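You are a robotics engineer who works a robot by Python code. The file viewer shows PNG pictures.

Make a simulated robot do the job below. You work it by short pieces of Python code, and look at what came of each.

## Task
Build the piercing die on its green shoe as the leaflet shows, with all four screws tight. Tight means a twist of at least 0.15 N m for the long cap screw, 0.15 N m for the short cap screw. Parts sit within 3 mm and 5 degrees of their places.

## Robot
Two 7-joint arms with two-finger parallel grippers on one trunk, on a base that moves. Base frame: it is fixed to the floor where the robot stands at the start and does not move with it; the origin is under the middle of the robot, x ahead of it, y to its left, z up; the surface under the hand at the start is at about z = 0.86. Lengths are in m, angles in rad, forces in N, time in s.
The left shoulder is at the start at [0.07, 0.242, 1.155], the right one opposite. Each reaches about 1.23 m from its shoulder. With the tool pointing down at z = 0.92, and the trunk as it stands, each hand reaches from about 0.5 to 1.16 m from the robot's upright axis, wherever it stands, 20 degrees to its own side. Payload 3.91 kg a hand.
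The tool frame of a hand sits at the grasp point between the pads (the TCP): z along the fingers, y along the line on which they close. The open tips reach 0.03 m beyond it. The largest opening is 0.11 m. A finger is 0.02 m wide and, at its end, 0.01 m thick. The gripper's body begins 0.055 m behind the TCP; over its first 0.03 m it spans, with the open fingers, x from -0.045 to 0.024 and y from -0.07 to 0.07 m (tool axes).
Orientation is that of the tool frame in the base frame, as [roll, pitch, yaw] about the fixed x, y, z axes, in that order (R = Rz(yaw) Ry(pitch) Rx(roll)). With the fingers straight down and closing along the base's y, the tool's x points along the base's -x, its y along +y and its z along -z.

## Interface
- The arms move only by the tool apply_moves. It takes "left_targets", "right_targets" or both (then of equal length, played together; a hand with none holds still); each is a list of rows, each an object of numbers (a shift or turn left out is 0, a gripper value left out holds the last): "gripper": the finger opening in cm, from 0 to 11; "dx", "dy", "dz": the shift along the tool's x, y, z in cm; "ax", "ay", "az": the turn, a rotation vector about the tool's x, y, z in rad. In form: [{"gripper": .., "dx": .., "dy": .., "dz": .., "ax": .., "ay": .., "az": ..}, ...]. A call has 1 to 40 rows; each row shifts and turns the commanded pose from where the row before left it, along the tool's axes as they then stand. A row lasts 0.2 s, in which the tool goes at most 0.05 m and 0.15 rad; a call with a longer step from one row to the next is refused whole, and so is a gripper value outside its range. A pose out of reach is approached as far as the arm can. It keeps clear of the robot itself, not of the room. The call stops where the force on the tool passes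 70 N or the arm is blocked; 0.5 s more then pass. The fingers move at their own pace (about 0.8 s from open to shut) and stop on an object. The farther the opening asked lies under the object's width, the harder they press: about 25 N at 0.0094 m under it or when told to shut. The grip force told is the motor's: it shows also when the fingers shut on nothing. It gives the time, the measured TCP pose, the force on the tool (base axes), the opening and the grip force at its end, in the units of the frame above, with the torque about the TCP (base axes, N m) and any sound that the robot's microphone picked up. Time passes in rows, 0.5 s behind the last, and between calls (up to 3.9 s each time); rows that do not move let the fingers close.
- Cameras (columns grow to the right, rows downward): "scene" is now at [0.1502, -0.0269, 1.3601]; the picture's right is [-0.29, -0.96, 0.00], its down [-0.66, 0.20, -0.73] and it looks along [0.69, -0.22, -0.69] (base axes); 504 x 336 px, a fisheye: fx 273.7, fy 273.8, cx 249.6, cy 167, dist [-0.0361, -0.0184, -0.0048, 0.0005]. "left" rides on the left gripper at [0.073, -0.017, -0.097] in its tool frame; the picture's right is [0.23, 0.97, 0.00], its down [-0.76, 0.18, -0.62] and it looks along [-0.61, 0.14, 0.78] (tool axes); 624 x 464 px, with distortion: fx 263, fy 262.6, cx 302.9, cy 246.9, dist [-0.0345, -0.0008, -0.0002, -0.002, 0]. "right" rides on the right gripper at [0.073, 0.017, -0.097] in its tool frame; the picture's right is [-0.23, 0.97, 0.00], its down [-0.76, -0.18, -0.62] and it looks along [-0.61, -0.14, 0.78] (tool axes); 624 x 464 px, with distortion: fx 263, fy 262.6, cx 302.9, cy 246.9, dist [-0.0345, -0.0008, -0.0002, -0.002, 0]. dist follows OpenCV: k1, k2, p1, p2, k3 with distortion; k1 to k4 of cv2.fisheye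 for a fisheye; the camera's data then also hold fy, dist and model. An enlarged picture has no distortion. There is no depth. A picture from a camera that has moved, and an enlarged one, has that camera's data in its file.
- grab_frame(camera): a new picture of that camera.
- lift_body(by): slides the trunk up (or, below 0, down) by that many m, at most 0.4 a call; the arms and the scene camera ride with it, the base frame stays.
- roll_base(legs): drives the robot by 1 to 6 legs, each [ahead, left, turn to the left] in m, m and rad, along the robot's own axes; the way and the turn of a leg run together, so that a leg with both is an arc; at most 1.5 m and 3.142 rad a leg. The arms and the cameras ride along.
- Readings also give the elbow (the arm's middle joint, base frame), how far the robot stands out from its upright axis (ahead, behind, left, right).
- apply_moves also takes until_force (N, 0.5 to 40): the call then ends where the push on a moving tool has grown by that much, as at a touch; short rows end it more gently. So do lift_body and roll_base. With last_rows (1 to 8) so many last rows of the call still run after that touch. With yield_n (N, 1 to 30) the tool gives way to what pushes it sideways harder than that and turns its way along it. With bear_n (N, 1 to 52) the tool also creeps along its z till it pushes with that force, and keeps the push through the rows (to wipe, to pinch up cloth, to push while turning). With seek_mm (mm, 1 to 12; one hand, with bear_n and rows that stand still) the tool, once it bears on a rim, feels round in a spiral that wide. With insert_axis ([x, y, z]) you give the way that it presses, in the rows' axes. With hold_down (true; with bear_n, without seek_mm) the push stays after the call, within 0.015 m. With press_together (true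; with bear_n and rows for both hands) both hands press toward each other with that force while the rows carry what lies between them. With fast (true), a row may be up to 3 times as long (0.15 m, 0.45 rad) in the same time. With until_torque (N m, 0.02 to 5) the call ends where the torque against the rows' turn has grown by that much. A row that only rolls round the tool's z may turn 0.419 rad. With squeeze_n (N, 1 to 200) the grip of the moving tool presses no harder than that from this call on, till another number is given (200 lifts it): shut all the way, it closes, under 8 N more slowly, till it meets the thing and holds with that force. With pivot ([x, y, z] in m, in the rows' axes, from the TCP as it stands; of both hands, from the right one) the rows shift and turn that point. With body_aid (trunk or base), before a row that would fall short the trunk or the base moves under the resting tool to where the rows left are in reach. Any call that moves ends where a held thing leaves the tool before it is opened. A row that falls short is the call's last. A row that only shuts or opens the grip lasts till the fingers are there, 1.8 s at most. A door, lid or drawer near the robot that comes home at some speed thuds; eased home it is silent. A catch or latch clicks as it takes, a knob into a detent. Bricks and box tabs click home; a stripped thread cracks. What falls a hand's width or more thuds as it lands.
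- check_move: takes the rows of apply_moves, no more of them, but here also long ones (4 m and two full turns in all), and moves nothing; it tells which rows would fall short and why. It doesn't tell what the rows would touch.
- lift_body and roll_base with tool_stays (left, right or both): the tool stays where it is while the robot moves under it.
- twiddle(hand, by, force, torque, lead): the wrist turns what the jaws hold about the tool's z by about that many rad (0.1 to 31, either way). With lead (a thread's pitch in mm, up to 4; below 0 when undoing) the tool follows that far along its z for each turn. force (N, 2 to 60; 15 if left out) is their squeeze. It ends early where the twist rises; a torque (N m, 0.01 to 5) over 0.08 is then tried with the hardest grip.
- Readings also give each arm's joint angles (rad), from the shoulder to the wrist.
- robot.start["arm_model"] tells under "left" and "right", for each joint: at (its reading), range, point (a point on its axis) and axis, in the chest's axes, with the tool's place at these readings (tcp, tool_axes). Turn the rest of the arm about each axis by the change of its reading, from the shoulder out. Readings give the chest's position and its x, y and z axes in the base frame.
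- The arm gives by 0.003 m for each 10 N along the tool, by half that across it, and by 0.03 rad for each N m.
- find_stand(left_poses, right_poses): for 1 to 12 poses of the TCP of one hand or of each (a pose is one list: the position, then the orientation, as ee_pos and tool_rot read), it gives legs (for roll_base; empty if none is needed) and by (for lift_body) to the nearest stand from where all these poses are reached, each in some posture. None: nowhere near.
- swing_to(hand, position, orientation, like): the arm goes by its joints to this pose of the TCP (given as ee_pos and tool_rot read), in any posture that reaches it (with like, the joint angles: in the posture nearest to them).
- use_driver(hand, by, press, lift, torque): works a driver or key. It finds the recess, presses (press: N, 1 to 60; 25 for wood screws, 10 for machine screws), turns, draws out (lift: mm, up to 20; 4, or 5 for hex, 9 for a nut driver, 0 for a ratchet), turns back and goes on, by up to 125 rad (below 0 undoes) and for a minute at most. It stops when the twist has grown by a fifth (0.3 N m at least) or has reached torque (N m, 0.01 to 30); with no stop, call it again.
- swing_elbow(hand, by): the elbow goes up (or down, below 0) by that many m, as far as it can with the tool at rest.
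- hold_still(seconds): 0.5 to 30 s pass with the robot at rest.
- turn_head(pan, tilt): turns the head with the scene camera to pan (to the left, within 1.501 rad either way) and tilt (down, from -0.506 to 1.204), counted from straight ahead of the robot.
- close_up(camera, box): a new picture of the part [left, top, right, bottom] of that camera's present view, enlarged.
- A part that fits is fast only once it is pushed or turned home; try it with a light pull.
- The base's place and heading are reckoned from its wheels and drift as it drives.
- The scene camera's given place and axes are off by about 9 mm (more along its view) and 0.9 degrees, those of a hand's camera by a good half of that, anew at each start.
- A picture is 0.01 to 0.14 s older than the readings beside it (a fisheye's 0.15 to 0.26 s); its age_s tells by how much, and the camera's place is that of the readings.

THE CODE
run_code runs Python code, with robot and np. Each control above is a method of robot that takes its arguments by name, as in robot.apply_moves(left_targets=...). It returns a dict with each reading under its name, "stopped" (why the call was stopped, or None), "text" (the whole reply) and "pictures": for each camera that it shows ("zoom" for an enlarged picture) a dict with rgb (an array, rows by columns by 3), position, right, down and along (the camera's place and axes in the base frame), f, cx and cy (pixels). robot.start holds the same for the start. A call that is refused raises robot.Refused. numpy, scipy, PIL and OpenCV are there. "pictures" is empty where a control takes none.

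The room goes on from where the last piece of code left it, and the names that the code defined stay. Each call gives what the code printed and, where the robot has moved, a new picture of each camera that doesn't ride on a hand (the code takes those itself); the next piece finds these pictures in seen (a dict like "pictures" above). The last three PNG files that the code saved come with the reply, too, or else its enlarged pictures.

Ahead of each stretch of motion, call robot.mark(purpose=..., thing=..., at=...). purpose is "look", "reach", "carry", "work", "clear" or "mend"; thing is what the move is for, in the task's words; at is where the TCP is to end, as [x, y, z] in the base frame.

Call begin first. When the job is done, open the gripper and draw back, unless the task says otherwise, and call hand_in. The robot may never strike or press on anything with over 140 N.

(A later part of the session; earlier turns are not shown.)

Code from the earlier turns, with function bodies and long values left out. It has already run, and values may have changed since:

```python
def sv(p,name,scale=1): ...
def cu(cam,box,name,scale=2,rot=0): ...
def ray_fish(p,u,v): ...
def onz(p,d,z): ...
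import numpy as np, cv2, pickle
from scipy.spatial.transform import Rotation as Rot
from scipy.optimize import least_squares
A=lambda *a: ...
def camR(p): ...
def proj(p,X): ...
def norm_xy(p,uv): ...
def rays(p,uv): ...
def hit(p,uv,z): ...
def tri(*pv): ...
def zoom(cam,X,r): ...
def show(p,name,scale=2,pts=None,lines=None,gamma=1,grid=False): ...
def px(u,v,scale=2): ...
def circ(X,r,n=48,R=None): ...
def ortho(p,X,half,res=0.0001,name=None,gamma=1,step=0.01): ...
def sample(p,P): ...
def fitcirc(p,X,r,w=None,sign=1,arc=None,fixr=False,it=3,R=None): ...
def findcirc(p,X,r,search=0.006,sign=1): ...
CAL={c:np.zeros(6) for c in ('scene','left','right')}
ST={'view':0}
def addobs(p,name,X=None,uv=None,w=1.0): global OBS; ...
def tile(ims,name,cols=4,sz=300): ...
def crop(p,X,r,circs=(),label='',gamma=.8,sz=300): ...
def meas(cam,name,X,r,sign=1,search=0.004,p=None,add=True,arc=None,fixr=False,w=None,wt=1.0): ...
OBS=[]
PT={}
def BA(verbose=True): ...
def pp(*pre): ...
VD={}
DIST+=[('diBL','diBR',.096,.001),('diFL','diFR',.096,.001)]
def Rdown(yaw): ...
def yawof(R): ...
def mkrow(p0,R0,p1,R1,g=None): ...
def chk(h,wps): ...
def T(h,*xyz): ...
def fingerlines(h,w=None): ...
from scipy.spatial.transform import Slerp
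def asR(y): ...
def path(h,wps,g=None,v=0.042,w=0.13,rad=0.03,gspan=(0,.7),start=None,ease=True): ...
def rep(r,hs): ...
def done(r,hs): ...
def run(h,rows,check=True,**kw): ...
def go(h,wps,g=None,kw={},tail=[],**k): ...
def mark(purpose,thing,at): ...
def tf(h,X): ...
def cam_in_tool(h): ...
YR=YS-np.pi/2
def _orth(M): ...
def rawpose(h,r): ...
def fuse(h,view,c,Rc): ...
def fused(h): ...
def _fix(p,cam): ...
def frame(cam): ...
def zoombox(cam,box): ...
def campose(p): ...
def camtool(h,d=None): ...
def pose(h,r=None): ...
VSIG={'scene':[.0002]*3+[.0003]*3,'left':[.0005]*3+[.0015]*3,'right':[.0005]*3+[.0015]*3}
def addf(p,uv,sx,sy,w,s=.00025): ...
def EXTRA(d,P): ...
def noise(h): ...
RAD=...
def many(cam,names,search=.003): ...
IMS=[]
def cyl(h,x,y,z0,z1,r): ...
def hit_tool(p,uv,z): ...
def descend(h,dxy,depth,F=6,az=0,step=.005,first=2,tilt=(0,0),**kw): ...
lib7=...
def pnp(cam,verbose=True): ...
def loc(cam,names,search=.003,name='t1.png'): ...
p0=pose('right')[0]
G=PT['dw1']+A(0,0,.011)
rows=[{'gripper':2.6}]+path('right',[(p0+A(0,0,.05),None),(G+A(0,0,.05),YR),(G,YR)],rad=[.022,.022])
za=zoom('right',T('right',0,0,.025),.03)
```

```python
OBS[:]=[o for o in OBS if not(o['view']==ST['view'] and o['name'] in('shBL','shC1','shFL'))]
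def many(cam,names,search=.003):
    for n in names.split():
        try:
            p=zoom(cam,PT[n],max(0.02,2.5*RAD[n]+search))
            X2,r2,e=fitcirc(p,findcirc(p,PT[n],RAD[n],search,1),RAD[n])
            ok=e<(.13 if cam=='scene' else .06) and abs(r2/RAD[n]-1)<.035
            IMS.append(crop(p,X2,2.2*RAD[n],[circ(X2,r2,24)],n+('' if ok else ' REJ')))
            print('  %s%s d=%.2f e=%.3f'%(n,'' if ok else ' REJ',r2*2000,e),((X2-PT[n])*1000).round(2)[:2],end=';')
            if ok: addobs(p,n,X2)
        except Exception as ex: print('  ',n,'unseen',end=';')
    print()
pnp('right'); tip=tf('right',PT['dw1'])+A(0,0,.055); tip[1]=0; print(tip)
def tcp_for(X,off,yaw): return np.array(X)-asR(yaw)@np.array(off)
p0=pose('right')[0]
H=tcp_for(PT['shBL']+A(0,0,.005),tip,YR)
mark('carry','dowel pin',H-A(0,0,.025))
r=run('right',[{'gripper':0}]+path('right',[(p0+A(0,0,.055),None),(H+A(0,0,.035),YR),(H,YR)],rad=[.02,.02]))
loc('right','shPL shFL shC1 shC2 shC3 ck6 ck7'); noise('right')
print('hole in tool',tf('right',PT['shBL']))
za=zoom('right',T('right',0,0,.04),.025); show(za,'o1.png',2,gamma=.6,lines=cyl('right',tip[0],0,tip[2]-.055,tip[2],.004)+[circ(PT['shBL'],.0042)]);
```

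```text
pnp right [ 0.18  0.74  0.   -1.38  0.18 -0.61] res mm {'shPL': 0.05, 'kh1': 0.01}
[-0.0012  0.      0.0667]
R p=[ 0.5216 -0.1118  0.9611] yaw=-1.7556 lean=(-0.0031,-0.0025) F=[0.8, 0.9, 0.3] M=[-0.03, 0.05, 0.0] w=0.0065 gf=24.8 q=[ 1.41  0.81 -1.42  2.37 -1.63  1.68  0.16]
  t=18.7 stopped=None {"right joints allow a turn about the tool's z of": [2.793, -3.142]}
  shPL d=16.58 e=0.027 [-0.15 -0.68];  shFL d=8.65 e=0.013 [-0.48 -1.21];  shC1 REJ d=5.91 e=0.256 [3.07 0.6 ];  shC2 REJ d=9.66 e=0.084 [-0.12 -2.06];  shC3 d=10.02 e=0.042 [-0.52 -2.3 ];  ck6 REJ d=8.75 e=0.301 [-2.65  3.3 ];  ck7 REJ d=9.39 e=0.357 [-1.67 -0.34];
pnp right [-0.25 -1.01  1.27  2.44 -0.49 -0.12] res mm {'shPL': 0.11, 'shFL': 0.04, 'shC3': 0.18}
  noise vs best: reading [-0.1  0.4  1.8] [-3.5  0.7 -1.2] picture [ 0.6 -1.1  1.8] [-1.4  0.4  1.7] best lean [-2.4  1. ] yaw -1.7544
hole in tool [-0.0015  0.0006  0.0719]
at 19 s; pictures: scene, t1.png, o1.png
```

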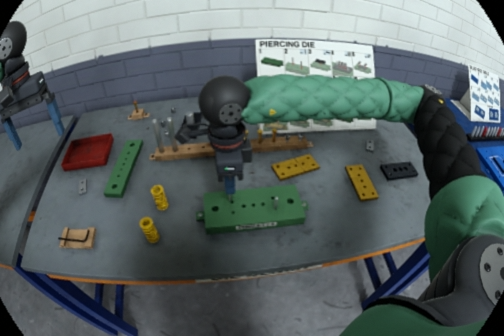

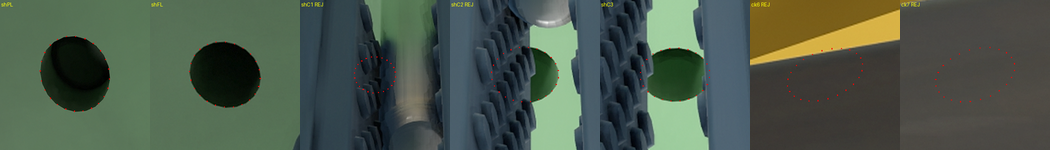

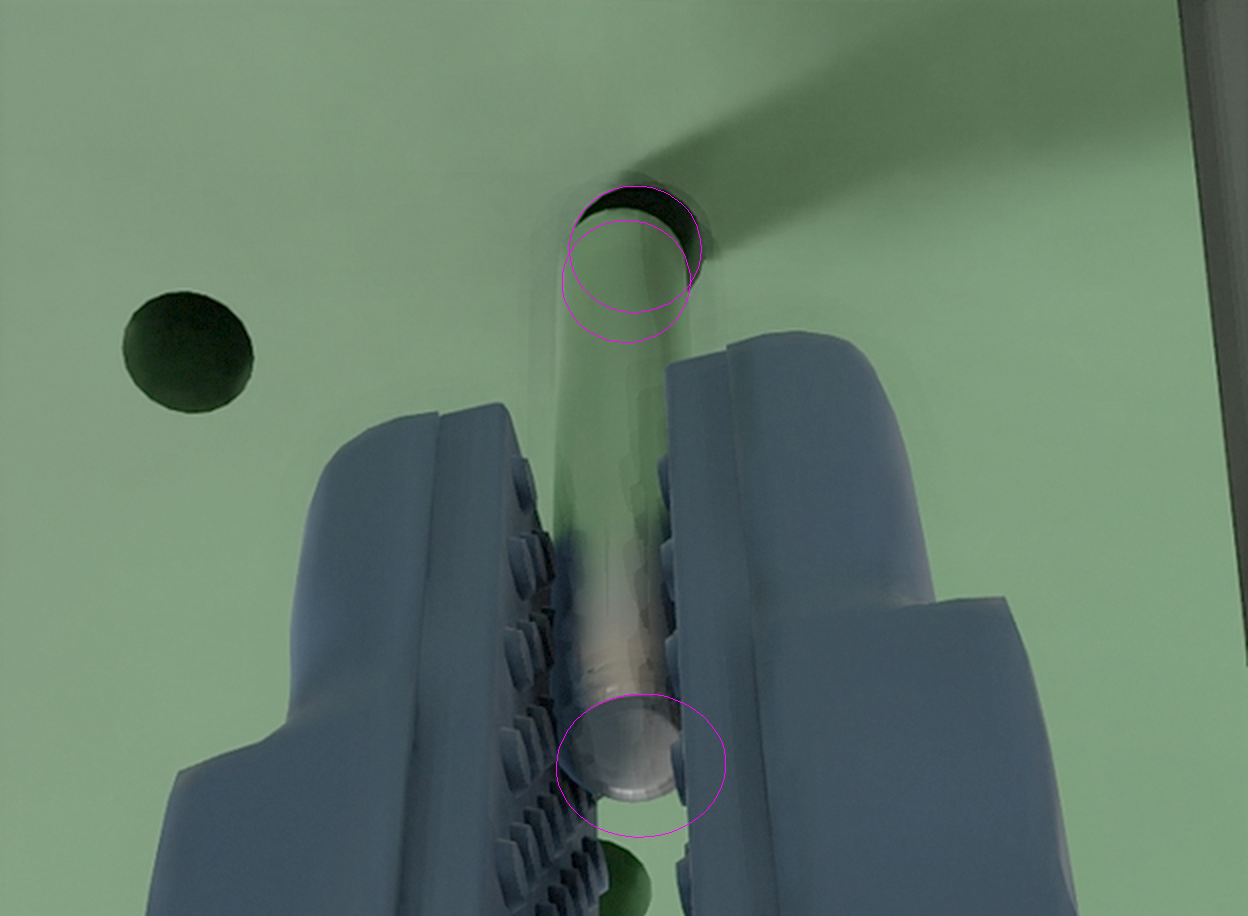

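```python
print(hit_tool(za,px(628,748),.0117))
def insert(h,dxy,gap,depth,F=6,az=0,tilt=(0,0),slow=.002,fast=.005,**kw):
    rows=[dict(dx=dxy[0]*100,dy=dxy[1]*100,az=az,ax=tilt[0],ay=tilt[1],dz=min(.1,gap*25))]
    rest=gap-rows[0]['dz']/100+.002; n=int(np.ceil(rest/slow)); rows+=[dict(dz=rest/n*100) for i in range(n)]
    rest=depth-.002; n=int(np.ceil(rest/fast)); rows+=[dict(dz=rest/n*100) for i in range(n)]
    return run(h,[{k:float(v) for k,v in r.items()} for r in rows],until_force=F,**kw)
r=insert('right',(-.00135,.0009),.005,.026)
loc('right','shPL shFL',name=None); noise('right')
print('hole in tool',tf('right',PT['shBL']))
za=zoom('right',T('right',0,0,.035),.025); show(za,'o1.png',1.5,gamma=.6,lines=[circ(PT['shBL'],.0042)]);
```

```text
[-0.     -0.0004  0.0117]
R p=[ 0.5216 -0.1135  0.9346] yaw=-1.7556 lean=(-0.0027,-0.0005) F=[0.4, -0.6, 1.0] M=[0.01, -0.02, -0.01] w=0.0065 gf=24.6 q=[ 1.37  0.82 -1.44  2.37 -1.68  1.66  0.15]
  t=21.2 stopped=stopped in row 9 (right hand): the force on the tool changed by as much as was asked; the commanded pose now lies on the row's line, as far along as the tool got {"right joints allow a turn about the tool's z of": [2.793, -3.142], 'stopped in row 9 (right hand)': "the force on the tool changed by as much as was asked; the commanded pose now lies on the row's line, as far along as the tool got"}
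  shPL d=16.27 e=0.025 [-0.14 -0.02];  shFL d=8.48 e=0.012 [-0.04  0.1 ];
pnp right [ 0.13  0.06 -0.28 -0.14  0.04  0.1 ] res mm {'shPL': 0.03, 'shFL': 0.04}
  noise vs best: reading [-0.4  0.4 -0.3] [-0.1  1.  -1.4] picture [ 0.3 -0.5 -0.2] [ 0.4 -0.9  1.6] best lean [-1.8 -0.4] yaw -1.7541
hole in tool [ 0.0002 -0.0001  0.0475]
at 21 s; pictures: scene, o1.png
```

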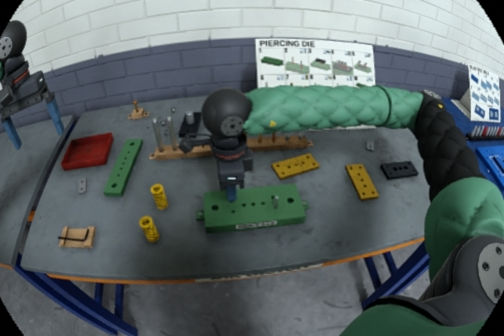

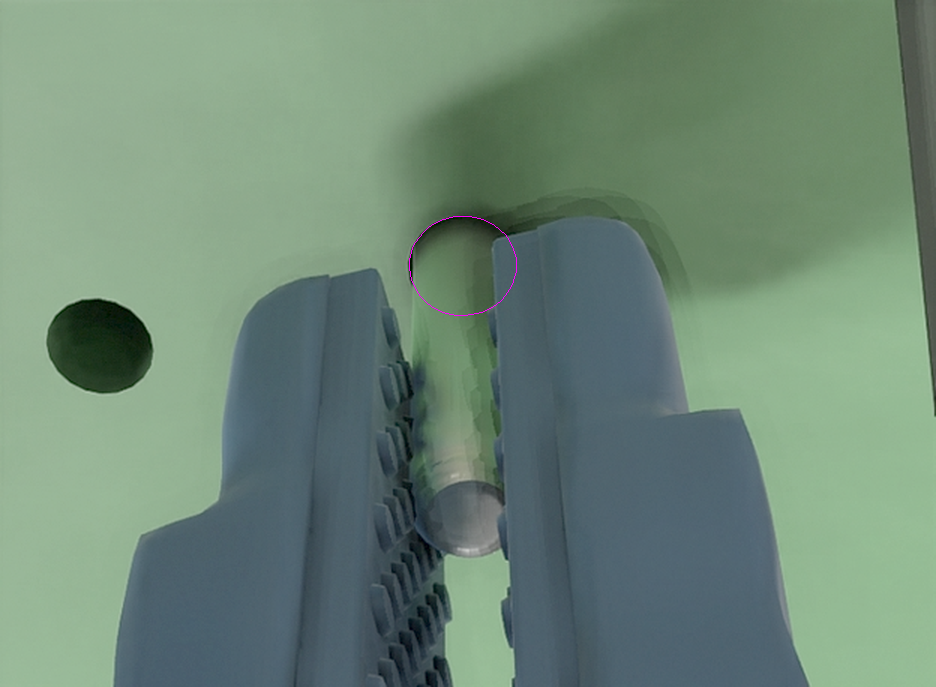

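```python
BA(False)
DI=(PT['diBL']+PT['diFR']+PT['diBR']+PT['diFL'])/4; print(DI)
p0=pose('right')[0]
H=A(DI[0],DI[1],.935)
mark('clear','dowel pin',p0+A(0,0,.04))
rows=path('right',[(p0+A(0,0,.05),None),(H+A(0,0.02,.04),YR),(H,YR)],rad=[.022,.03],g=8.0,gspan=(.25,1))
mark('reach','die plate',H-A(0,0,.04))
r=run('right',[{'gripper':2.6}]+rows)
RAD.update(diBL=.0042,diFL=.0042,diBR=.0042,diFR=.0042)
f=frame('right'); show(f,'o1.png',2,pts=[PT[n] for n in PT if n[:2] in('di','st','sR')],gamma=.7)
many('right','diBL diFL diBR diFR st1 st6 sR1 sR2',.005); tile(IMS,'t1.png',8,150); IMS.clear()
```

```text
[ 0.4856 -0.625   0.8731]
R p=[ 0.4837 -0.6223  0.9327] yaw=-1.7616 lean=(-0.0041,0.0028) F=[0.1, -0.4, 0.1] M=[-0.01, -0.05, 0.02] w=0.0796 gf=0.1 q=[ 1.25  1.76 -1.36  2.16 -1.58  1.45 -0.98]
  t=26.2 stopped=None {"right joints allow a turn about the tool's z of": [3.84, -1.92]}
  diBL REJ d=9.03 e=0.381 [ 2.29 -2.32];  diFL REJ d=8.02 e=0.300 [ 3.51 -6.26];  diBR REJ d=10.03 e=0.311 [0.01 4.84];  diFR REJ d=10.18 e=0.262 [-4.61  4.67];   st1 unseen;   st6 unseen;  sR1 d=8.83 e=0.026 [-1.39  0.34];  sR2 d=8.77 e=0.050 [-1.49  0.3 ];
at 26 s; pictures: scene, o1.png, t1.png
```

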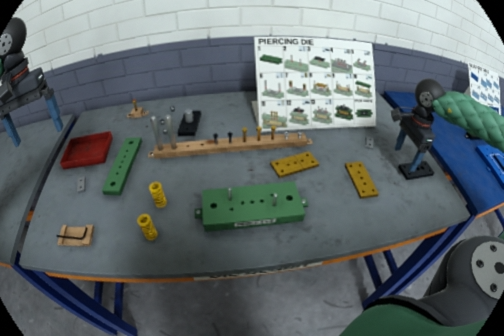

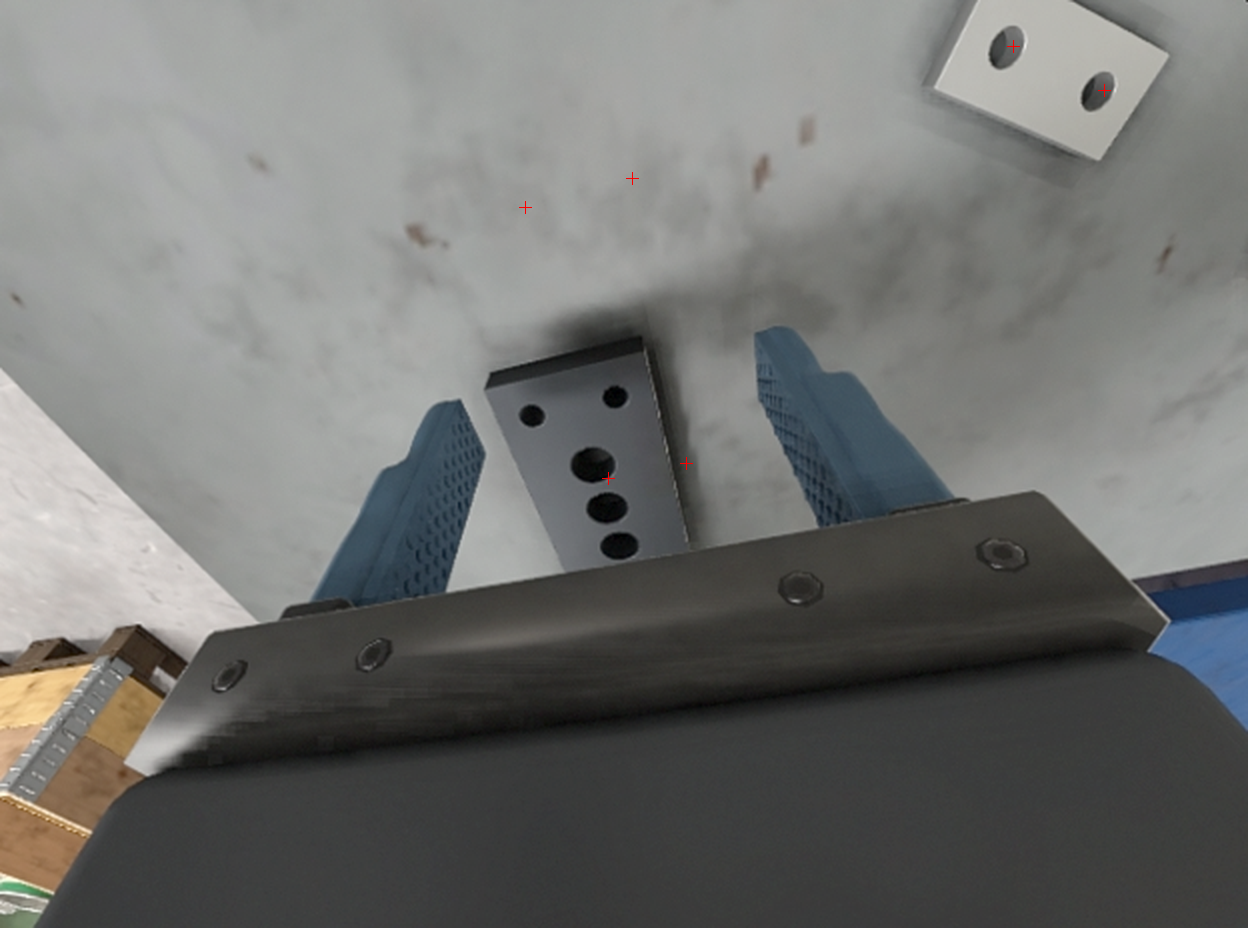

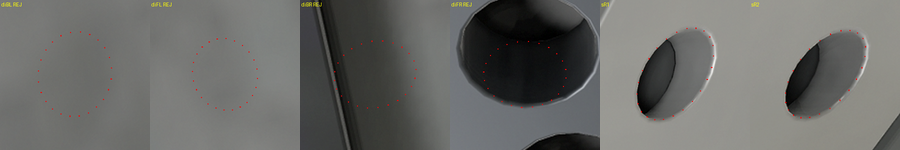

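```python
print(r['text'])
OBS[:]=[o for o in OBS if o['name'][:2]!='di']
for n in list(PT):
    if n[:2]=='di': del PT[n]
for n,(u,v,r_) in dict(diBL=(615,396,.0042),diFL=(531,415,.0042),diC1=(593,464,.0082),diC2=(607,507,.0082),diC3=(619,545,.0082)).items():
    meas('right',n,hit(f,px(u,v),.874),r_,search=.002); RAD[n]=r_
for n in ['diBL','diFL','diC1','diC2','diC3']: meas('scene',n,PT[n],RAD[n],search=.003)
many('scene','shPL shPR shBR shFL ck1 ck6 st1 st7 sR1 sR2 tp1 tp7 sL1 kh1',.002)
tile(IMS,'t1.png',8,150); IMS.clear()
show(zoombox('scene',[335,100,460,215]),'o1.png',2,gamma=.8)
show(zoombox('scene',[255,38,378,130]),'o2.png',2.4);
```

```text
t: 26.2
left_ee_pos: [0.5828, 0.2658, 1.1612]
left_tool_rot: [3.14, -0.002, 3.141]
left_contact_force: [-0.6, -1.6, 0.4]
left_moment: [-0.01, -0.01, 0.02]
left_gripper_width: 0.11
left_grip_force: 0.0
left_joint angles: [1.433, 0.991, -0.969, 2.192, -1.34, 2.005, -1.913]
left_elbow: [0.3904, 0.6767, 1.1372]
right_ee_pos: [0.4837, -0.6223, 0.9327]
right_tool_rot: [-3.137, -0.002, 1.38]
right_contact_force: [0.1, -0.4, 0.1]
right_moment: [-0.01, -0.05, 0.02]
right_gripper_width: 0.0796
right_grip_force: 0.1
right_joint angles: [1.255, 1.765, -1.363, 2.159, -1.578, 1.449, -0.981]
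right_elbow: [0.0062, -0.7782, 1.1891]
right joints allow a turn about the tool's z of: [3.84, -1.92]
trunk travel left (down, up): [-0.61, 0.33]
robot x, y, heading: [0.0004, 0.0019, 0.0]
stands out: [0.642, 0.27, 0.769, 0.862]
chest position: [0.0059, -0.0017, 1.1579]
chest axes: [[1.0, 0.0, -0.0059], [0.0, 1.0, 0.0016], [0.0059, -0.0016, 1.0]]
head pan, tilt: [-0.298, 0.75]
right  diBL     [ 0.4787 -0.6383  0.874 ] d=8.99 e=0.059 vs PT 
right  diFL     [ 0.4493 -0.633   0.874 ] d=9.11 e=0.051 vs PT 
right  diC1     [ 0.4594 -0.661   0.874 ] d=16.93 e=0.057 vs PT 
right  diC2     [ 0.4556 -0.6824  0.874 ] d=16.95 e=0.083 vs PT 
right  diC3     [ 0.4517 -0.7039  0.874 ] d=16.97 e=0.081 vs PT 
scene  diBL     [ 0.479  -0.6373  0.874 ] d=8.36 e=0.144 vs PT [0.36 0.95 0.  ]
scene  diFL     [ 0.4497 -0.632   0.874 ] d=8.31 e=0.160 vs PT [0.39 1.01 0.  ]
scene  diC1     [ 0.4667 -0.6562  0.874 ] d=10.37 e=0.457 vs PT [7.31 4.81 0.  ]
scene  diC2     [ 0.4555 -0.682   0.874 ] d=15.64 e=0.244 vs PT [-0.14  0.44  0.  ]
scene  diC3     [ 0.4521 -0.7035  0.874 ] d=16.12 e=0.139 vs PT [0.34 0.42 0.  ]
  shPL d=16.19 e=0.040 [-0.02  0.05];  shPR d=16.21 e=0.041 [0.08 0.09];  shBR d=8.43 e=0.049 [-0.07  0.07];  shFL d=8.32 e=0.064 [0.02 0.11];  ck1 d=8.33 e=0.097 [0.07 0.19];  ck6 d=8.39 e=0.062 [0.03 0.08];  st1 d=8.27 e=0.080 [0.03 0.25];  st7 d=8.39 e=0.069 [0.06 0.21];  sR1 d=8.52 e=0.116 [0.09 0.26];  sR2 REJ d=8.33 e=0.130 [0.  0.1];  tp1 d=16.54 e=0.076 [-0.05  0.03];  tp7 d=16.55 e=0.079 [-0.16  0.14];  sL1 d=8.64 e=0.123 [-0.11  0.03];  kh1 REJ d=8.31 e=0.190 [-0.18  0.31];
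at 26 s; pictures: t1.png, o1.png, o2.png
```

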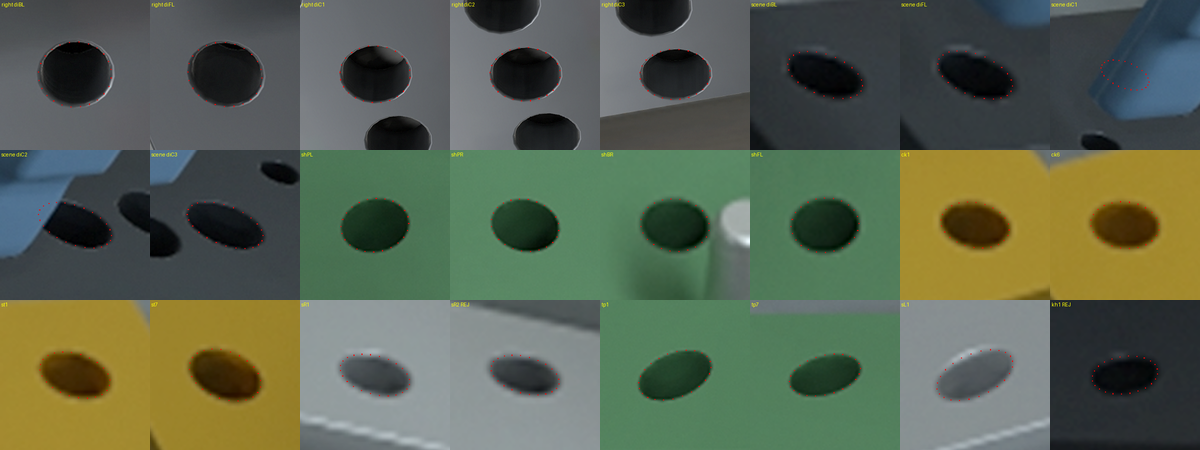

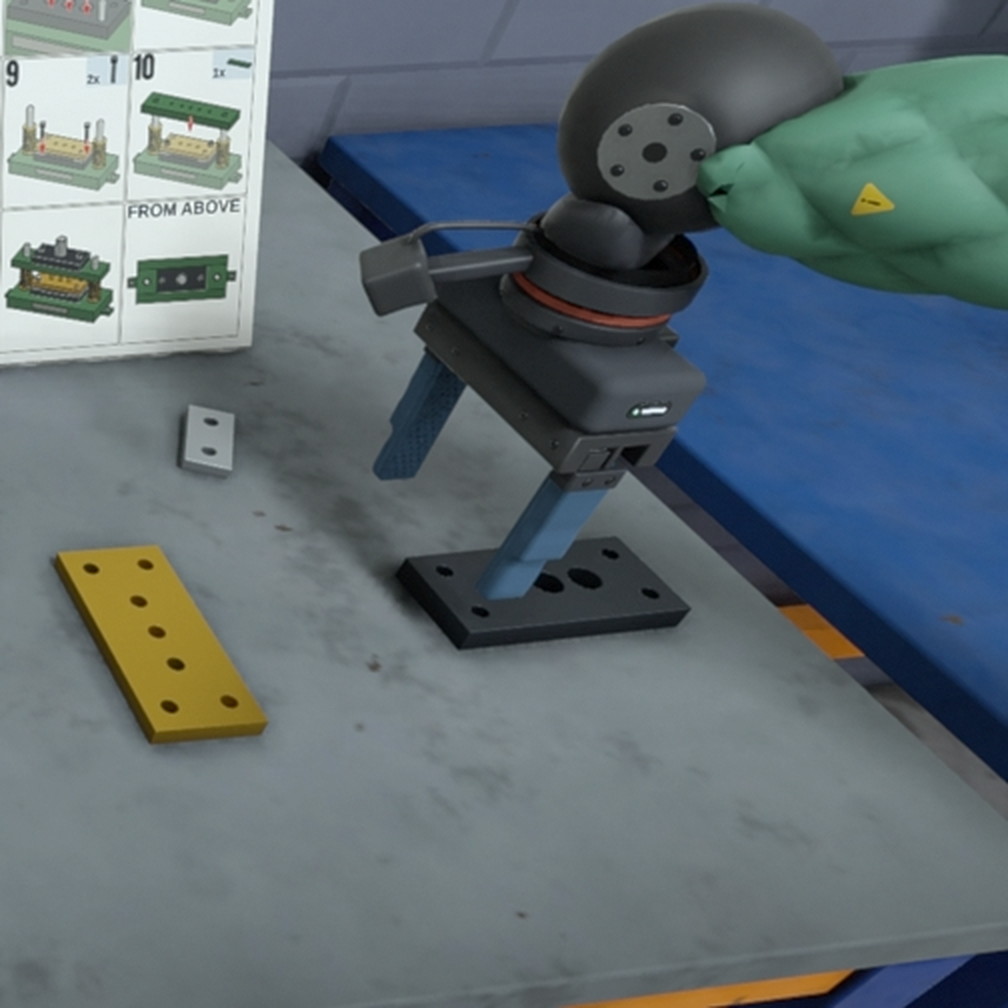

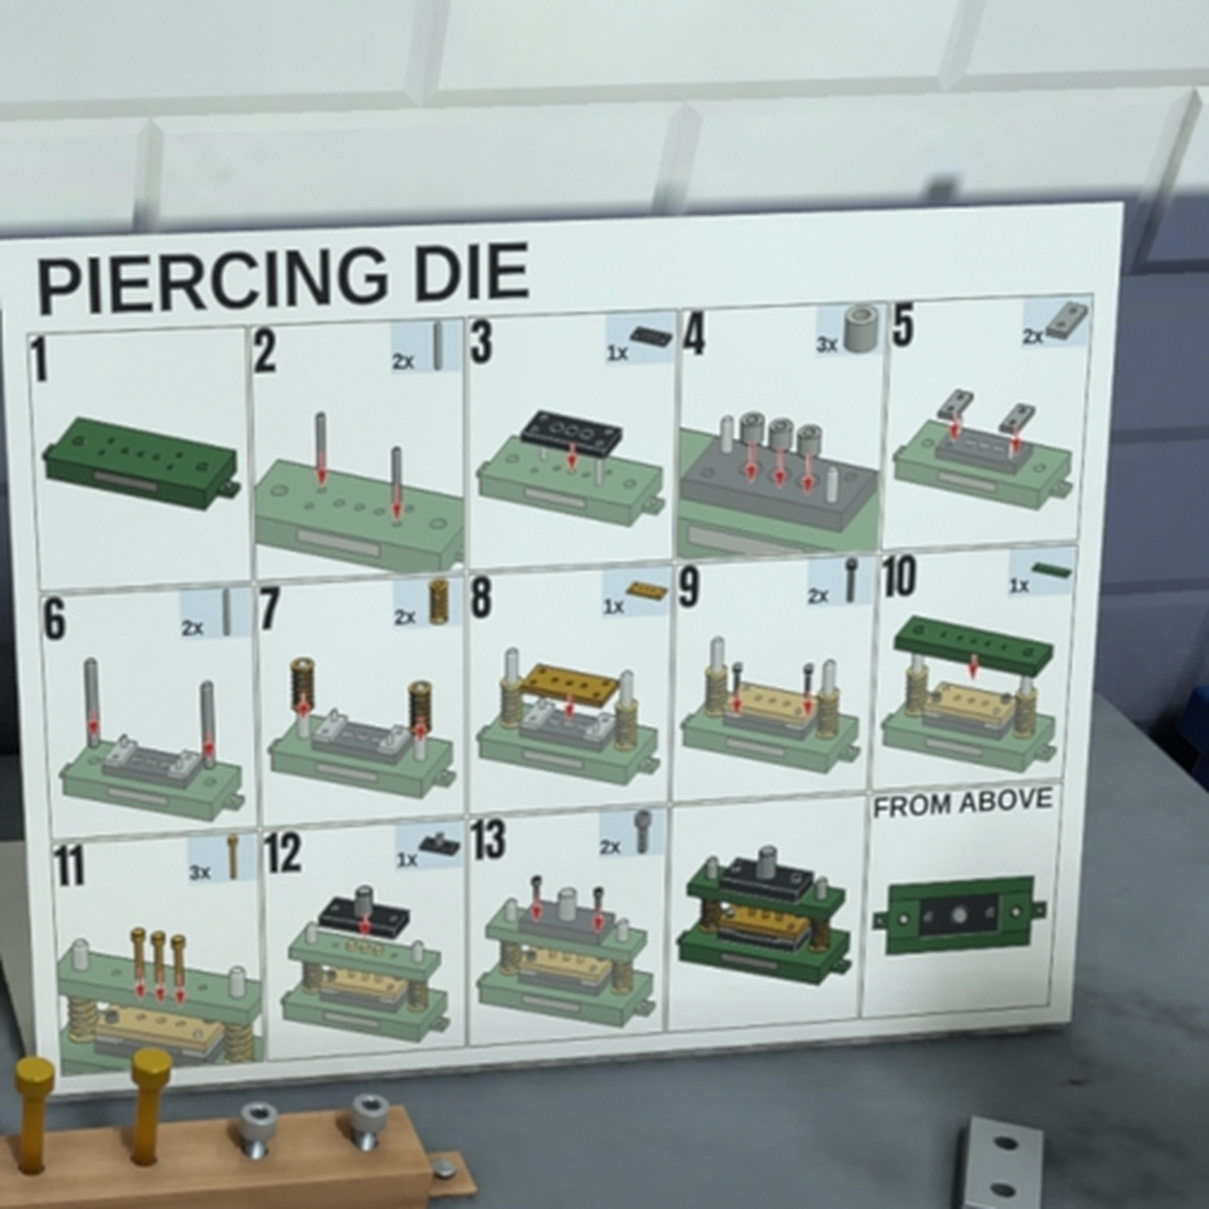

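```python
OBS[:]=[o for o in OBS if not(o['cam']=='scene' and o['name'] in('diC1','diC2'))]
DIST=[d for d in DIST if d[0][:2]!='di']+[('diBL','diFL',.03,.0002),('diC1','diC3',.044,.0003)]
BA(); pp('di','sR','tb','shC')
d=PT['diC1']-PT['diC3']; e=PT['diBL']-PT['diFL']; m=(PT['diBL']+PT['diFL'])/2-PT['diC3']
yd=np.arctan2(m[1],m[0])-np.pi/2; print(np.arctan2(d[1],d[0])-np.pi/2,np.arctan2(e[1],e[0]),yd)
G=A(*PT['diC2'][:2],.8925)
mark('reach','die plate',G)
r=go('right',[(G+A(0,0,.035),yd-np.pi/2),(G,None)],v=.03,rad=.02)
f=frame('right'); show(f,'o1.png',2,pts=[PT[n] for n in PT if n[:2] in('di','st','sR')],gamma=.7)
for n in ['diBL','diFL','diC1','diC2','diC3']: X=meas('right',n,PT[n],RAD[n],search=.003); print(tf('right',X))
tile(IMS,'t1.png',8,200); IMS.clear()
```

```text
scene mm [  0.97   2.81 -14.32] mrad [-12.22  21.52  10.17] sd [0.71 0.78 0.51 1.11 0.9  0.68]
left mm [-0.24 -0.35  2.5 ] mrad [ 1.16  6.24 -9.26] sd [0.32 0.34 0.35 2.02 1.64 1.33]
right mm [-1.23  4.6  -0.34] mrad [-8.22  1.47  9.89] sd [0.19 0.25 0.51 1.15 0.95 1.02]
cost 85.3 n 177 rms mm 0.136 worst [('scene', 0, 'hL2', np.float64(0.92)), ('left', 0, 'hL1', np.float64(0.65)), ('scene', 0, 'po1', np.float64(0.64)), ('scene', 0, 'hL1', np.float64(0.44)), ('scene', 0, 'kh1', np.float64(0.35))]
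diBL    [ 0.4791 -0.6388  0.873 ] [0.47 0.59 0.66]
diC1    [ 0.4596 -0.6616  0.873 ] [0.5  0.63 0.66]
diC2    [ 0.4558 -0.6832  0.873 ] [0.52 0.66 0.66]
diC3    [ 0.4518 -0.7048  0.873 ] [0.54 0.7  0.66]
diFL    [ 0.4495 -0.6334  0.873 ] [0.48 0.59 0.66]
sR1     [ 0.6076 -0.592   0.8663] [0.47 0.56 0.64]
sR2     [ 0.6308 -0.6111  0.8663] [0.5  0.6  0.64]
shC1    [ 0.5019 -0.1366  0.8873] [0.26 0.29 0.55]
shC2    [ 0.4978 -0.1582  0.8873] [0.25 0.29 0.55]
shC3    [ 0.4938 -0.1798  0.8873] [0.25 0.29 0.55]
tb1     [0.9316 0.0725 0.8585] [1.16 0.97 1.3 ]
-0.17783929914313257 -0.17897083822236573 -0.17928395306256317
R p=[ 0.4548 -0.6842  0.8923] yaw=-1.7526 lean=(0.0039,0.0013) F=[0.3, 0.1, -0.3] M=[-0.01, -0.02, 0.0] w=0.0796 gf=0.0 q=[ 1.19  1.84 -1.42  2.1  -1.6   1.33 -1.12]
  t=27.8 stopped=None {"right joints allow a turn about the tool's z of": [4.014, -1.745]}
right  diBL     [ 0.4796 -0.6382  0.873 ] d=8.79 e=0.065 vs PT [0.53 0.58 0.  ]
[0.0498 0.016  0.0201]
right  diFL     [ 0.4499 -0.6328  0.873 ] d=9.41 e=0.031 vs PT [0.38 0.64 0.  ]
[ 0.0498 -0.0142  0.02  ]
right  diC1     [ 0.4601 -0.6609  0.873 ] d=17.19 e=0.053 vs PT [0.46 0.71 0.  ]
[0.0239 0.0008 0.02  ]
right  diC2     [ 0.4562 -0.6827  0.873 ] d=16.96 e=0.102 vs PT [0.43 0.51 0.  ]
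[0.0018 0.0009 0.0199]
right  diC3     [ 0.4523 -0.7042  0.873 ] d=16.98 e=0.085 vs PT [0.44 0.59 0.  ]
[-0.02    0.0009  0.0199]
at 28 s; pictures: scene, o1.png, t1.png
```

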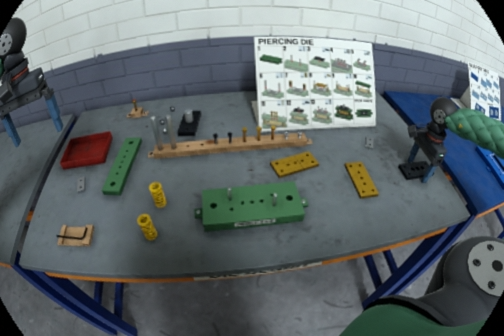

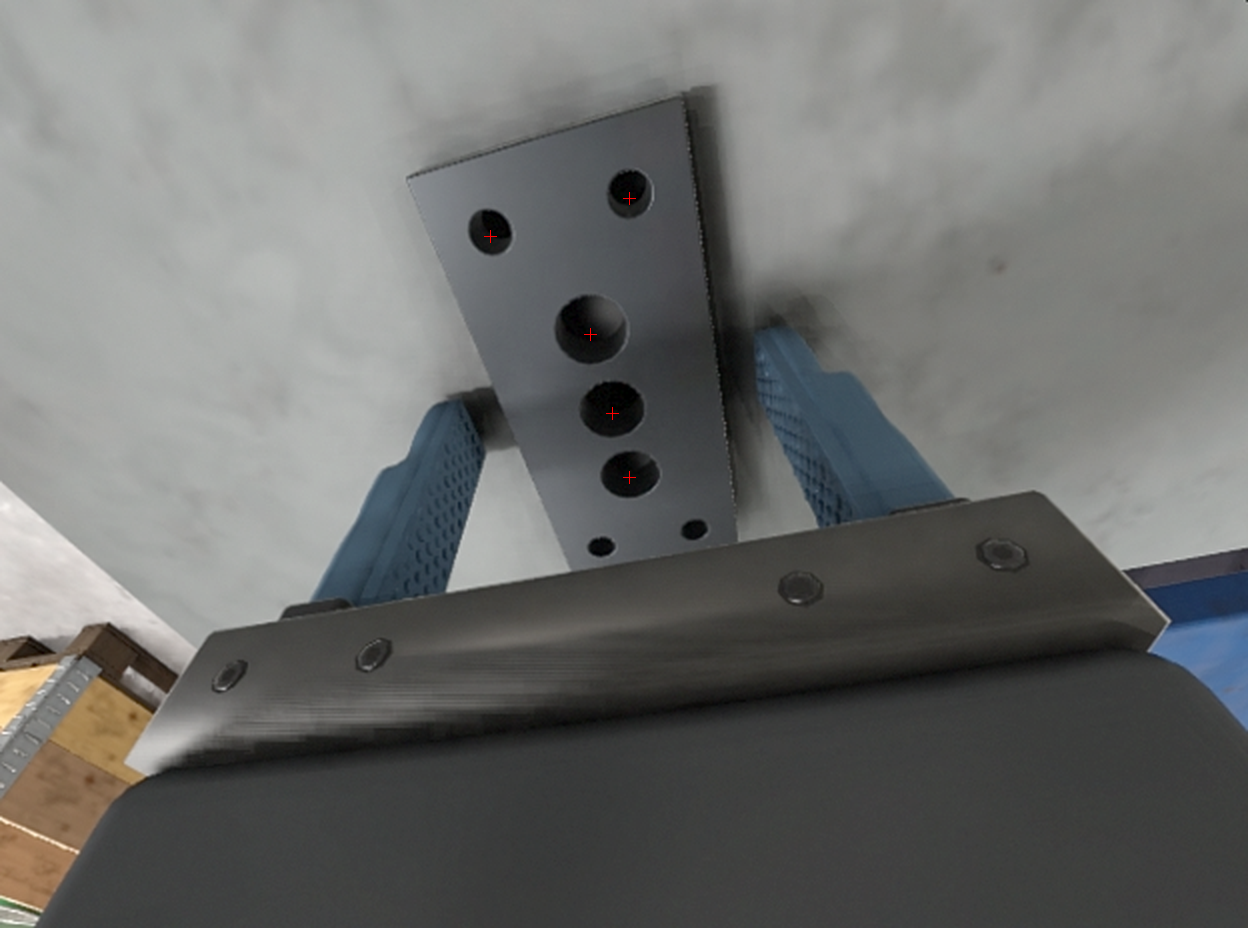

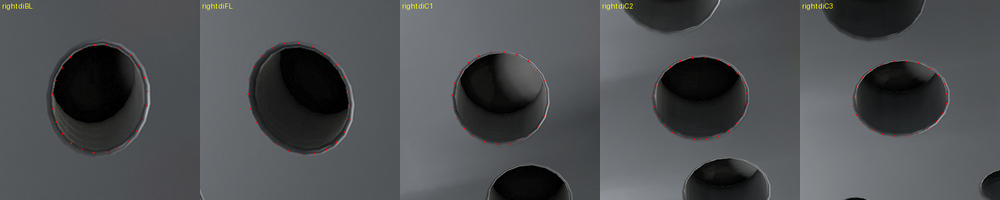

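```python
OBS[:]=[o for o in OBS if o['name'][:2]!='di']
SC=np.mean([PT[n] for n in ('shBL','shFR','shBR','shFL')],0); YS=np.arctan2(*(PT['shPL']-PT['shPR'])[[1,0]])-np.pi/2; YR=YS-np.pi/2; YL=YS+np.pi/2; print(SC,YS)
p0,R0=pose('right')
mark('reach','die plate',p0)
r=run('right',[dict(dx=.18,dy=.09,gripper=6.5),{'gripper':0}])
p0,R0=pose('right')
H=A(SC[0],SC[1],.9225+.006+.034)
mark('carry','die plate',A(SC[0],SC[1],SC[2]+.034))
r=go('right',[(p0+A(0,0,.07),None),(H+A(0,0,.03),YR),(H,YR)],rad=[.04,.025],v=.036)
loc('right','shPL ck6 ck7'); noise('right')
f=frame('right'); show(f,'o1.png',2,pts=[PT[n] for n in PT if n[:2] in('sh',)],gamma=.7)
zs=zoom('scene',SC+A(0,0,.03),.09); show(zs,'o2.png',2,gamma=.7);
```

```text
[ 0.4979 -0.1582  0.8873] -0.18829950532156348
R p=[ 0.4555 -0.6832  0.8931] yaw=-1.7506 lean=(-0.0008,-0.0009) F=[-1.9, -2.0, 1.8] M=[-0.08, -0.18, -0.01] w=0.0559 gf=25.1 q=[ 1.22  1.84 -1.44  2.1  -1.6   1.34 -1.12]
  t=28.9 stopped=None {"right joints allow a turn about the tool's z of": [4.014, -1.745]}
R p=[ 0.4991 -0.1575  0.9599] yaw=-1.7606 lean=(0.0057,-0.0052) F=[0.6, -0.2, -6.6] M=[-0.02, -0.03, 0.0] w=0.0559 gf=24.6 q=[ 1.34  0.91 -1.32  2.44 -1.63  1.72  0.13]
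  t=33.9 stopped=None {"right joints allow a turn about the tool's z of": [2.793, -2.967]}
  shPL d=16.28 e=0.023 [-0.41 -0.14];  ck6 d=8.49 e=0.014 [-0.59  0.55];  ck7 d=8.50 e=0.014 [-0.51  0.5 ];
pnp right [ 0.22  0.06 -0.48 -0.12  0.29  0.96] res mm {'shPL': 0.02, 'ck6': 0.03, 'ck7': 0.01}
  noise vs best: reading [-0.6  0.5 -0.9] [-0.   1.3 -0.3] picture [ 0.  -0.8  0. ] [0.9 0.1 1.4] best lean [ 7.1 -5.2] yaw -1.7603
at 34 s; pictures: scene, t1.png, o1.png, o2.png
```

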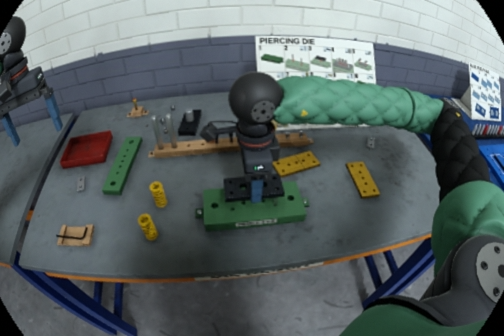

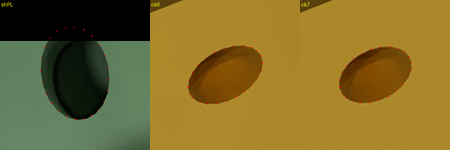

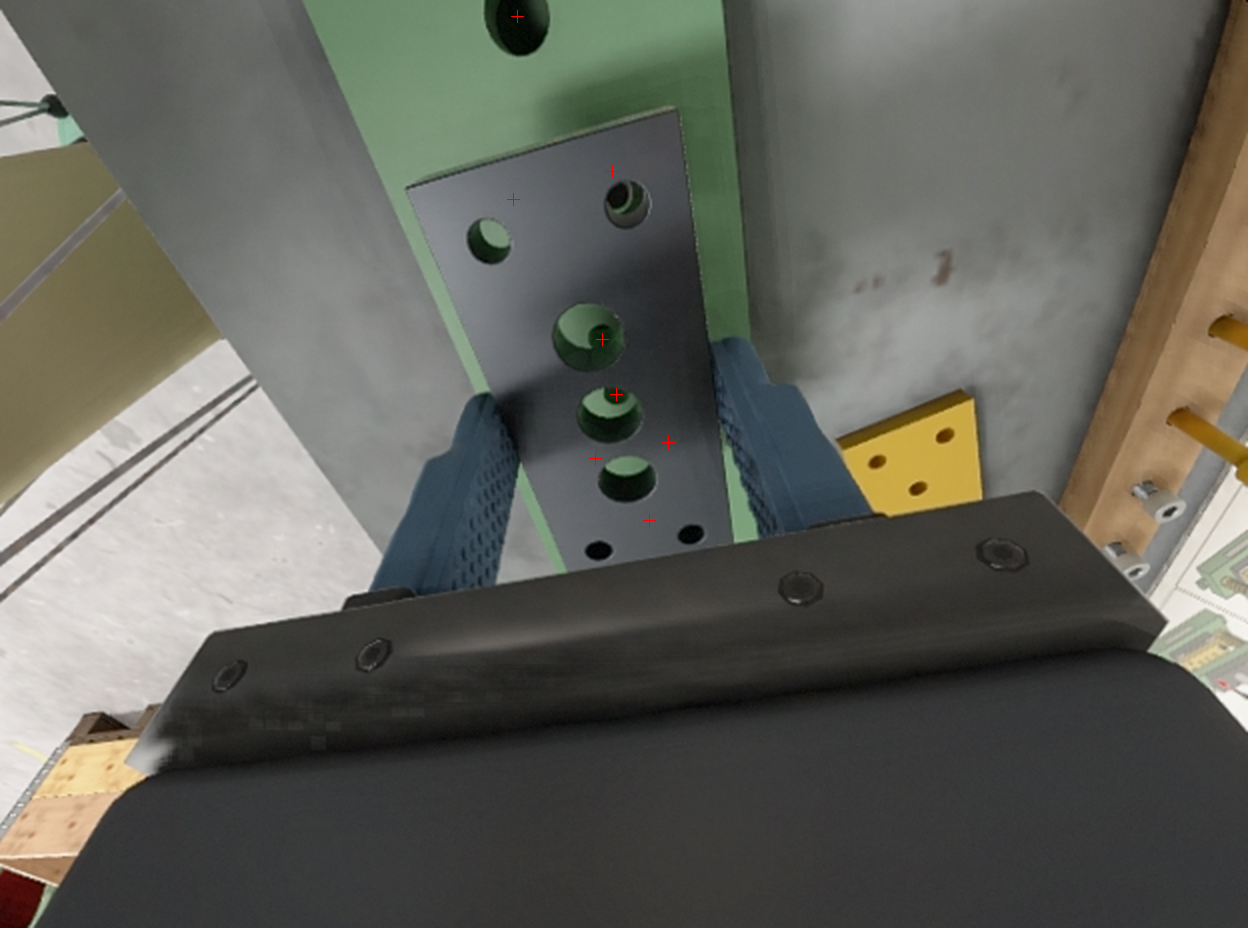

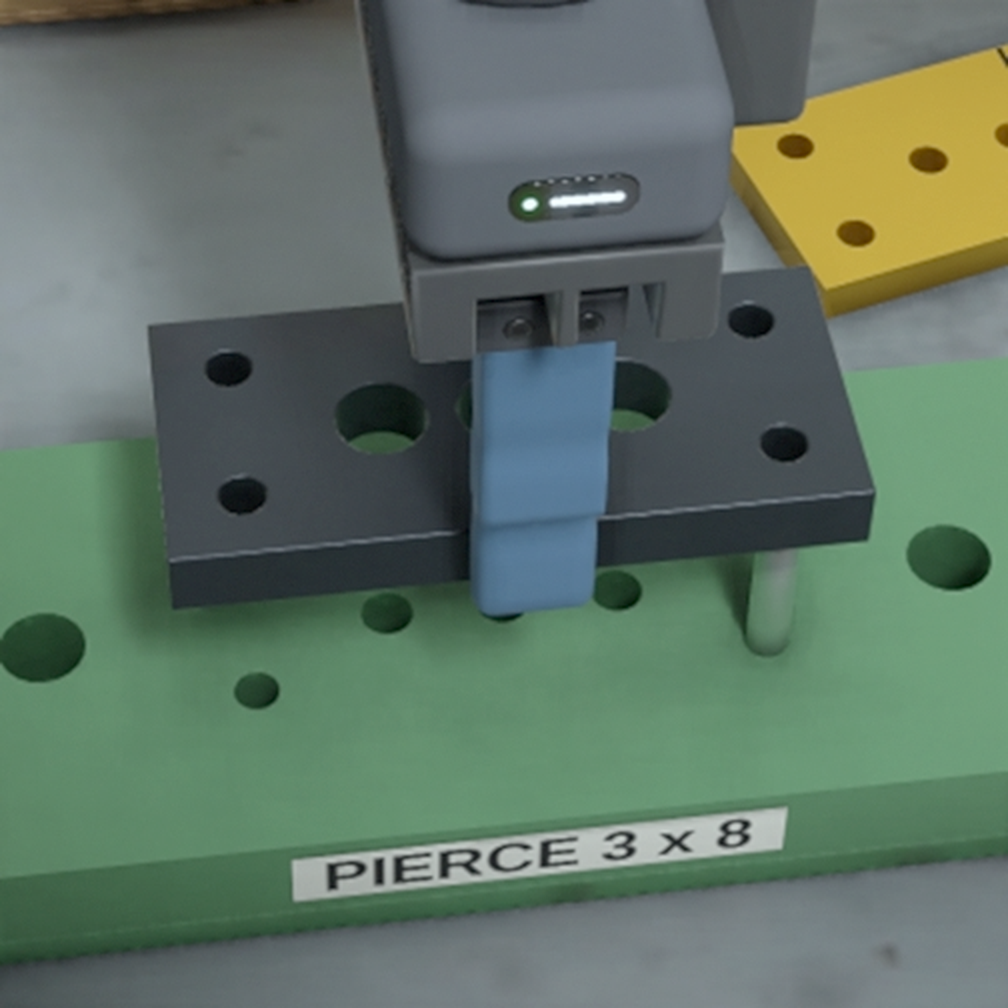

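```python
lib8=r'''
def Rz(a): return Rot.from_euler('z',a).as_matrix()
def fitbody(model,C0,R0,shots,sig=(.002,.002,.001,.01,.01,.02),show_=True):
    """model: name->(xyz in body, radius); shots: [(cam,names,sign,search,w)] ; returns centre, rotation"""
    ob=[]
    for cam,names,sign,search,w in shots:
        for n in names.split():
            X=C0+R0@A(*model[n][0]); r=model[n][1]
            try:
                p=zoom(cam,X,max(.02,2.5*r+search)); X1=findcirc(p,X,r,search,sign or 1) if search else X
                X2,r2,e=fitcirc(p,X1,r,sign=sign,w=w)
            except Exception as ex: print(n,'unseen'); continue
            ok=e<(.2 if cam=='scene' else .11) and abs(r2/r-1)<.1
            IMS.append(crop(p,X2,2*r,[circ(X2,r2,24)],'%s %s d=%.1f e=%.2f %s'%(cam[0],n,r2*2e3,e,'' if ok else 'REJ')))
            if ok: c,_=campose(p); d=X2-c; ob.append((cam,n,c,d/np.linalg.norm(d),.0002 if cam=='scene' else .0001))
    def res(x,full=False):
        R=Rot.from_rotvec(x[3:]).as_matrix()@R0; out=[]
        for cam,n,c,d,s in ob:
            Y=C0+x[:3]+R@A(*model[n][0])-c; E=Y-d*(Y@d); out.append(np.linalg.norm(E)*1000 if full else E/s)
        return out if full else np.r_[np.ravel(out),x/np.array(sig)]
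    o=least_squares(res,np.zeros(6),x_scale=1e-3,loss='soft_l1',f_scale=2)
    C=C0+o.x[:3]; R=Rot.from_rotvec(o.x[3:]).as_matrix()@R0
    print('body at',C,'yaw %.4f'%np.arctan2(R[1,0],R[0,0]),'up',(R[:2,2]*1000).round(1),'res',{c[0][0]+c[1]:round(float(e),2) for c,e in zip(ob,res(o.x,True))})
    if show_ and IMS: tile(IMS,'t2.png',7,170)
    IMS.clear(); return C,R
def corr(h,C,R,Ct,Rt,z=None):
    """tool pose that takes the held body from (C,R) to (Ct,Rt)"""
    p,Rh=pose(h); D=Rt@R.T; return Ct+D@(p-C),D@Rh
def insert2(h,pt,Rt,gap,depth,F=5,slow=.002,fast=.005,pre=1,**kw):
    """go to tool pose (pt,Rt) (same height), then straight down by gap+depth"""
    p,R=pose(h); rows=[]; sl=Slerp([0,1],Rot.from_matrix([R,Rt])); d0=min(.001,max(gap,0)/4); pa,Ra=p,R
    for i in range(pre):
        t=(i+1)/pre; q=p+(pt-A(0,0,d0)-p)*t; R1=sl(t).as_matrix(); rows.append(mkrow(pa,Ra,q,R1)); pa,Ra=q,R1
    for rest,st in ((gap-d0+.002,slow),(depth-.002,fast)):
        n=int(np.ceil(rest/st))
        for i in range(n): q=pa-A(0,0,rest/n); rows.append(mkrow(pa,Ra,q,Ra)); pa=q
    print('shift mm',((pt-p)*1000).round(2),'turn mrad',(Rot.from_matrix(Rt@R.T).as_rotvec()*1000).round(1))
    return run(h,rows,until_force=F,**kw)
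'''
open('/workdir/lib8.py','w').write(lib8); exec(lib8)
# body axes: x to the back, y to the left, origin in the middle of the top face
def platemodel(rc,rm): return dict(BL=((.015,.048,0),rc),FL=((-.015,.048,0),rc),BR=((.015,-.048,0),rc),FR=((-.015,-.048,0),rc),C1=((0,.022,0),rm),C2=((0,0,0),rm),C3=((0,-.022,0),rm))
for n in ('shBL','shFL','shBR','shFR','shC1','shC2','shC3','shPL','shPR'): print(n,((PT[n]-SC)@Rz(YS)*1000).round(2))
loc('scene','shPL shPR shFL shC1 ck1 ck6 st1 st7 tp1 tp7',.002,None)
p,R=pose('right'); Rb=R@Rdown(-np.pi/2).T
C,Rp=fitbody(platemodel(.0045,.0085),p+R@A(0,0,.020),Rb,[('right','BL FL BR FR C1 C2 C3',1,.002,None),('scene','BL FL BR FR C1',1,.002,None)])
print('in tool',tf('right',C),'vs shoe',(C-SC)@Rz(YS)*1000)
z=zoom('right',C+Rp@A(.015,.048,0),.012); show(z,'o1.png',1.5,gamma=.6,lines=[circ(PT['shBL']+A(0,0,.035),.003),circ(C+Rp@A(.015,.048,0),.0042),circ(C+Rp@A(.015,.048,-.014),.0042)]);
```

```text
shBL [14.99 48.01  0.  ]
shFL [-15.    47.99   0.  ]
shBR [ 15.01 -47.96   0.  ]
shFR [-15.   -48.03   0.  ]
shC1 [-0.04 21.9   0.  ]
shC2 [-0.03 -0.07  0.  ]
shC3 [  0.   -22.03   0.  ]
shPL [-0.   87.02  0.  ]
shPR [ -0.   -87.02   0.  ]
  shPL d=16.25 e=0.057 [-0.02 -0.14];  shPR d=16.22 e=0.046 [ 0.   -0.11];  shFL d=8.38 e=0.053 [ 0.05 -0.11];  shC1 d=9.76 e=0.066 [ 0.03 -0.01];  ck1 d=8.29 e=0.060 [-0.02 -0.1 ];  ck6 d=8.35 e=0.074 [ 0.   -0.15];  st1 d=8.34 e=0.087 [ 0.05 -0.16];  st7 d=8.38 e=0.061 [ 0.01 -0.11];  tp1 d=16.54 e=0.063 [ 0.13 -0.05];  tp7 d=16.48 e=0.085 [ 0.09 -0.13];
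pnp scene [-0.04  0.02  0.   -0.03 -0.06 -0.02] res mm {'shPL': 0.07, 'shPR': 0.02, 'shFL': 0.03, 'shC1': 0.07, 'ck1': 0.03, 'ck6': 0.05, 'st1': 0.03, 'st7': 0.0, 'tp1': 0.07, 'tp7': 0.05}
body at [ 0.4996 -0.1579  0.9409] yaw -0.1889 up [-7.6  1.1] res {'rBL': 0.13, 'rFL': 0.07, 'rBR': 0.15, 'rFR': 0.08, 'rC1': 0.05, 'rC2': 0.11, 'rC3': 0.14, 'sBL': 0.01, 'sFL': 0.1, 'sBR': 0.12, 'sFR': 0.13, 'sC1': 0.17}
in tool [ 0.0002 -0.0002  0.02  ] vs shoe [ 1.6887  0.5751 53.5491]
at 34 s; pictures: t2.png, o1.png
```

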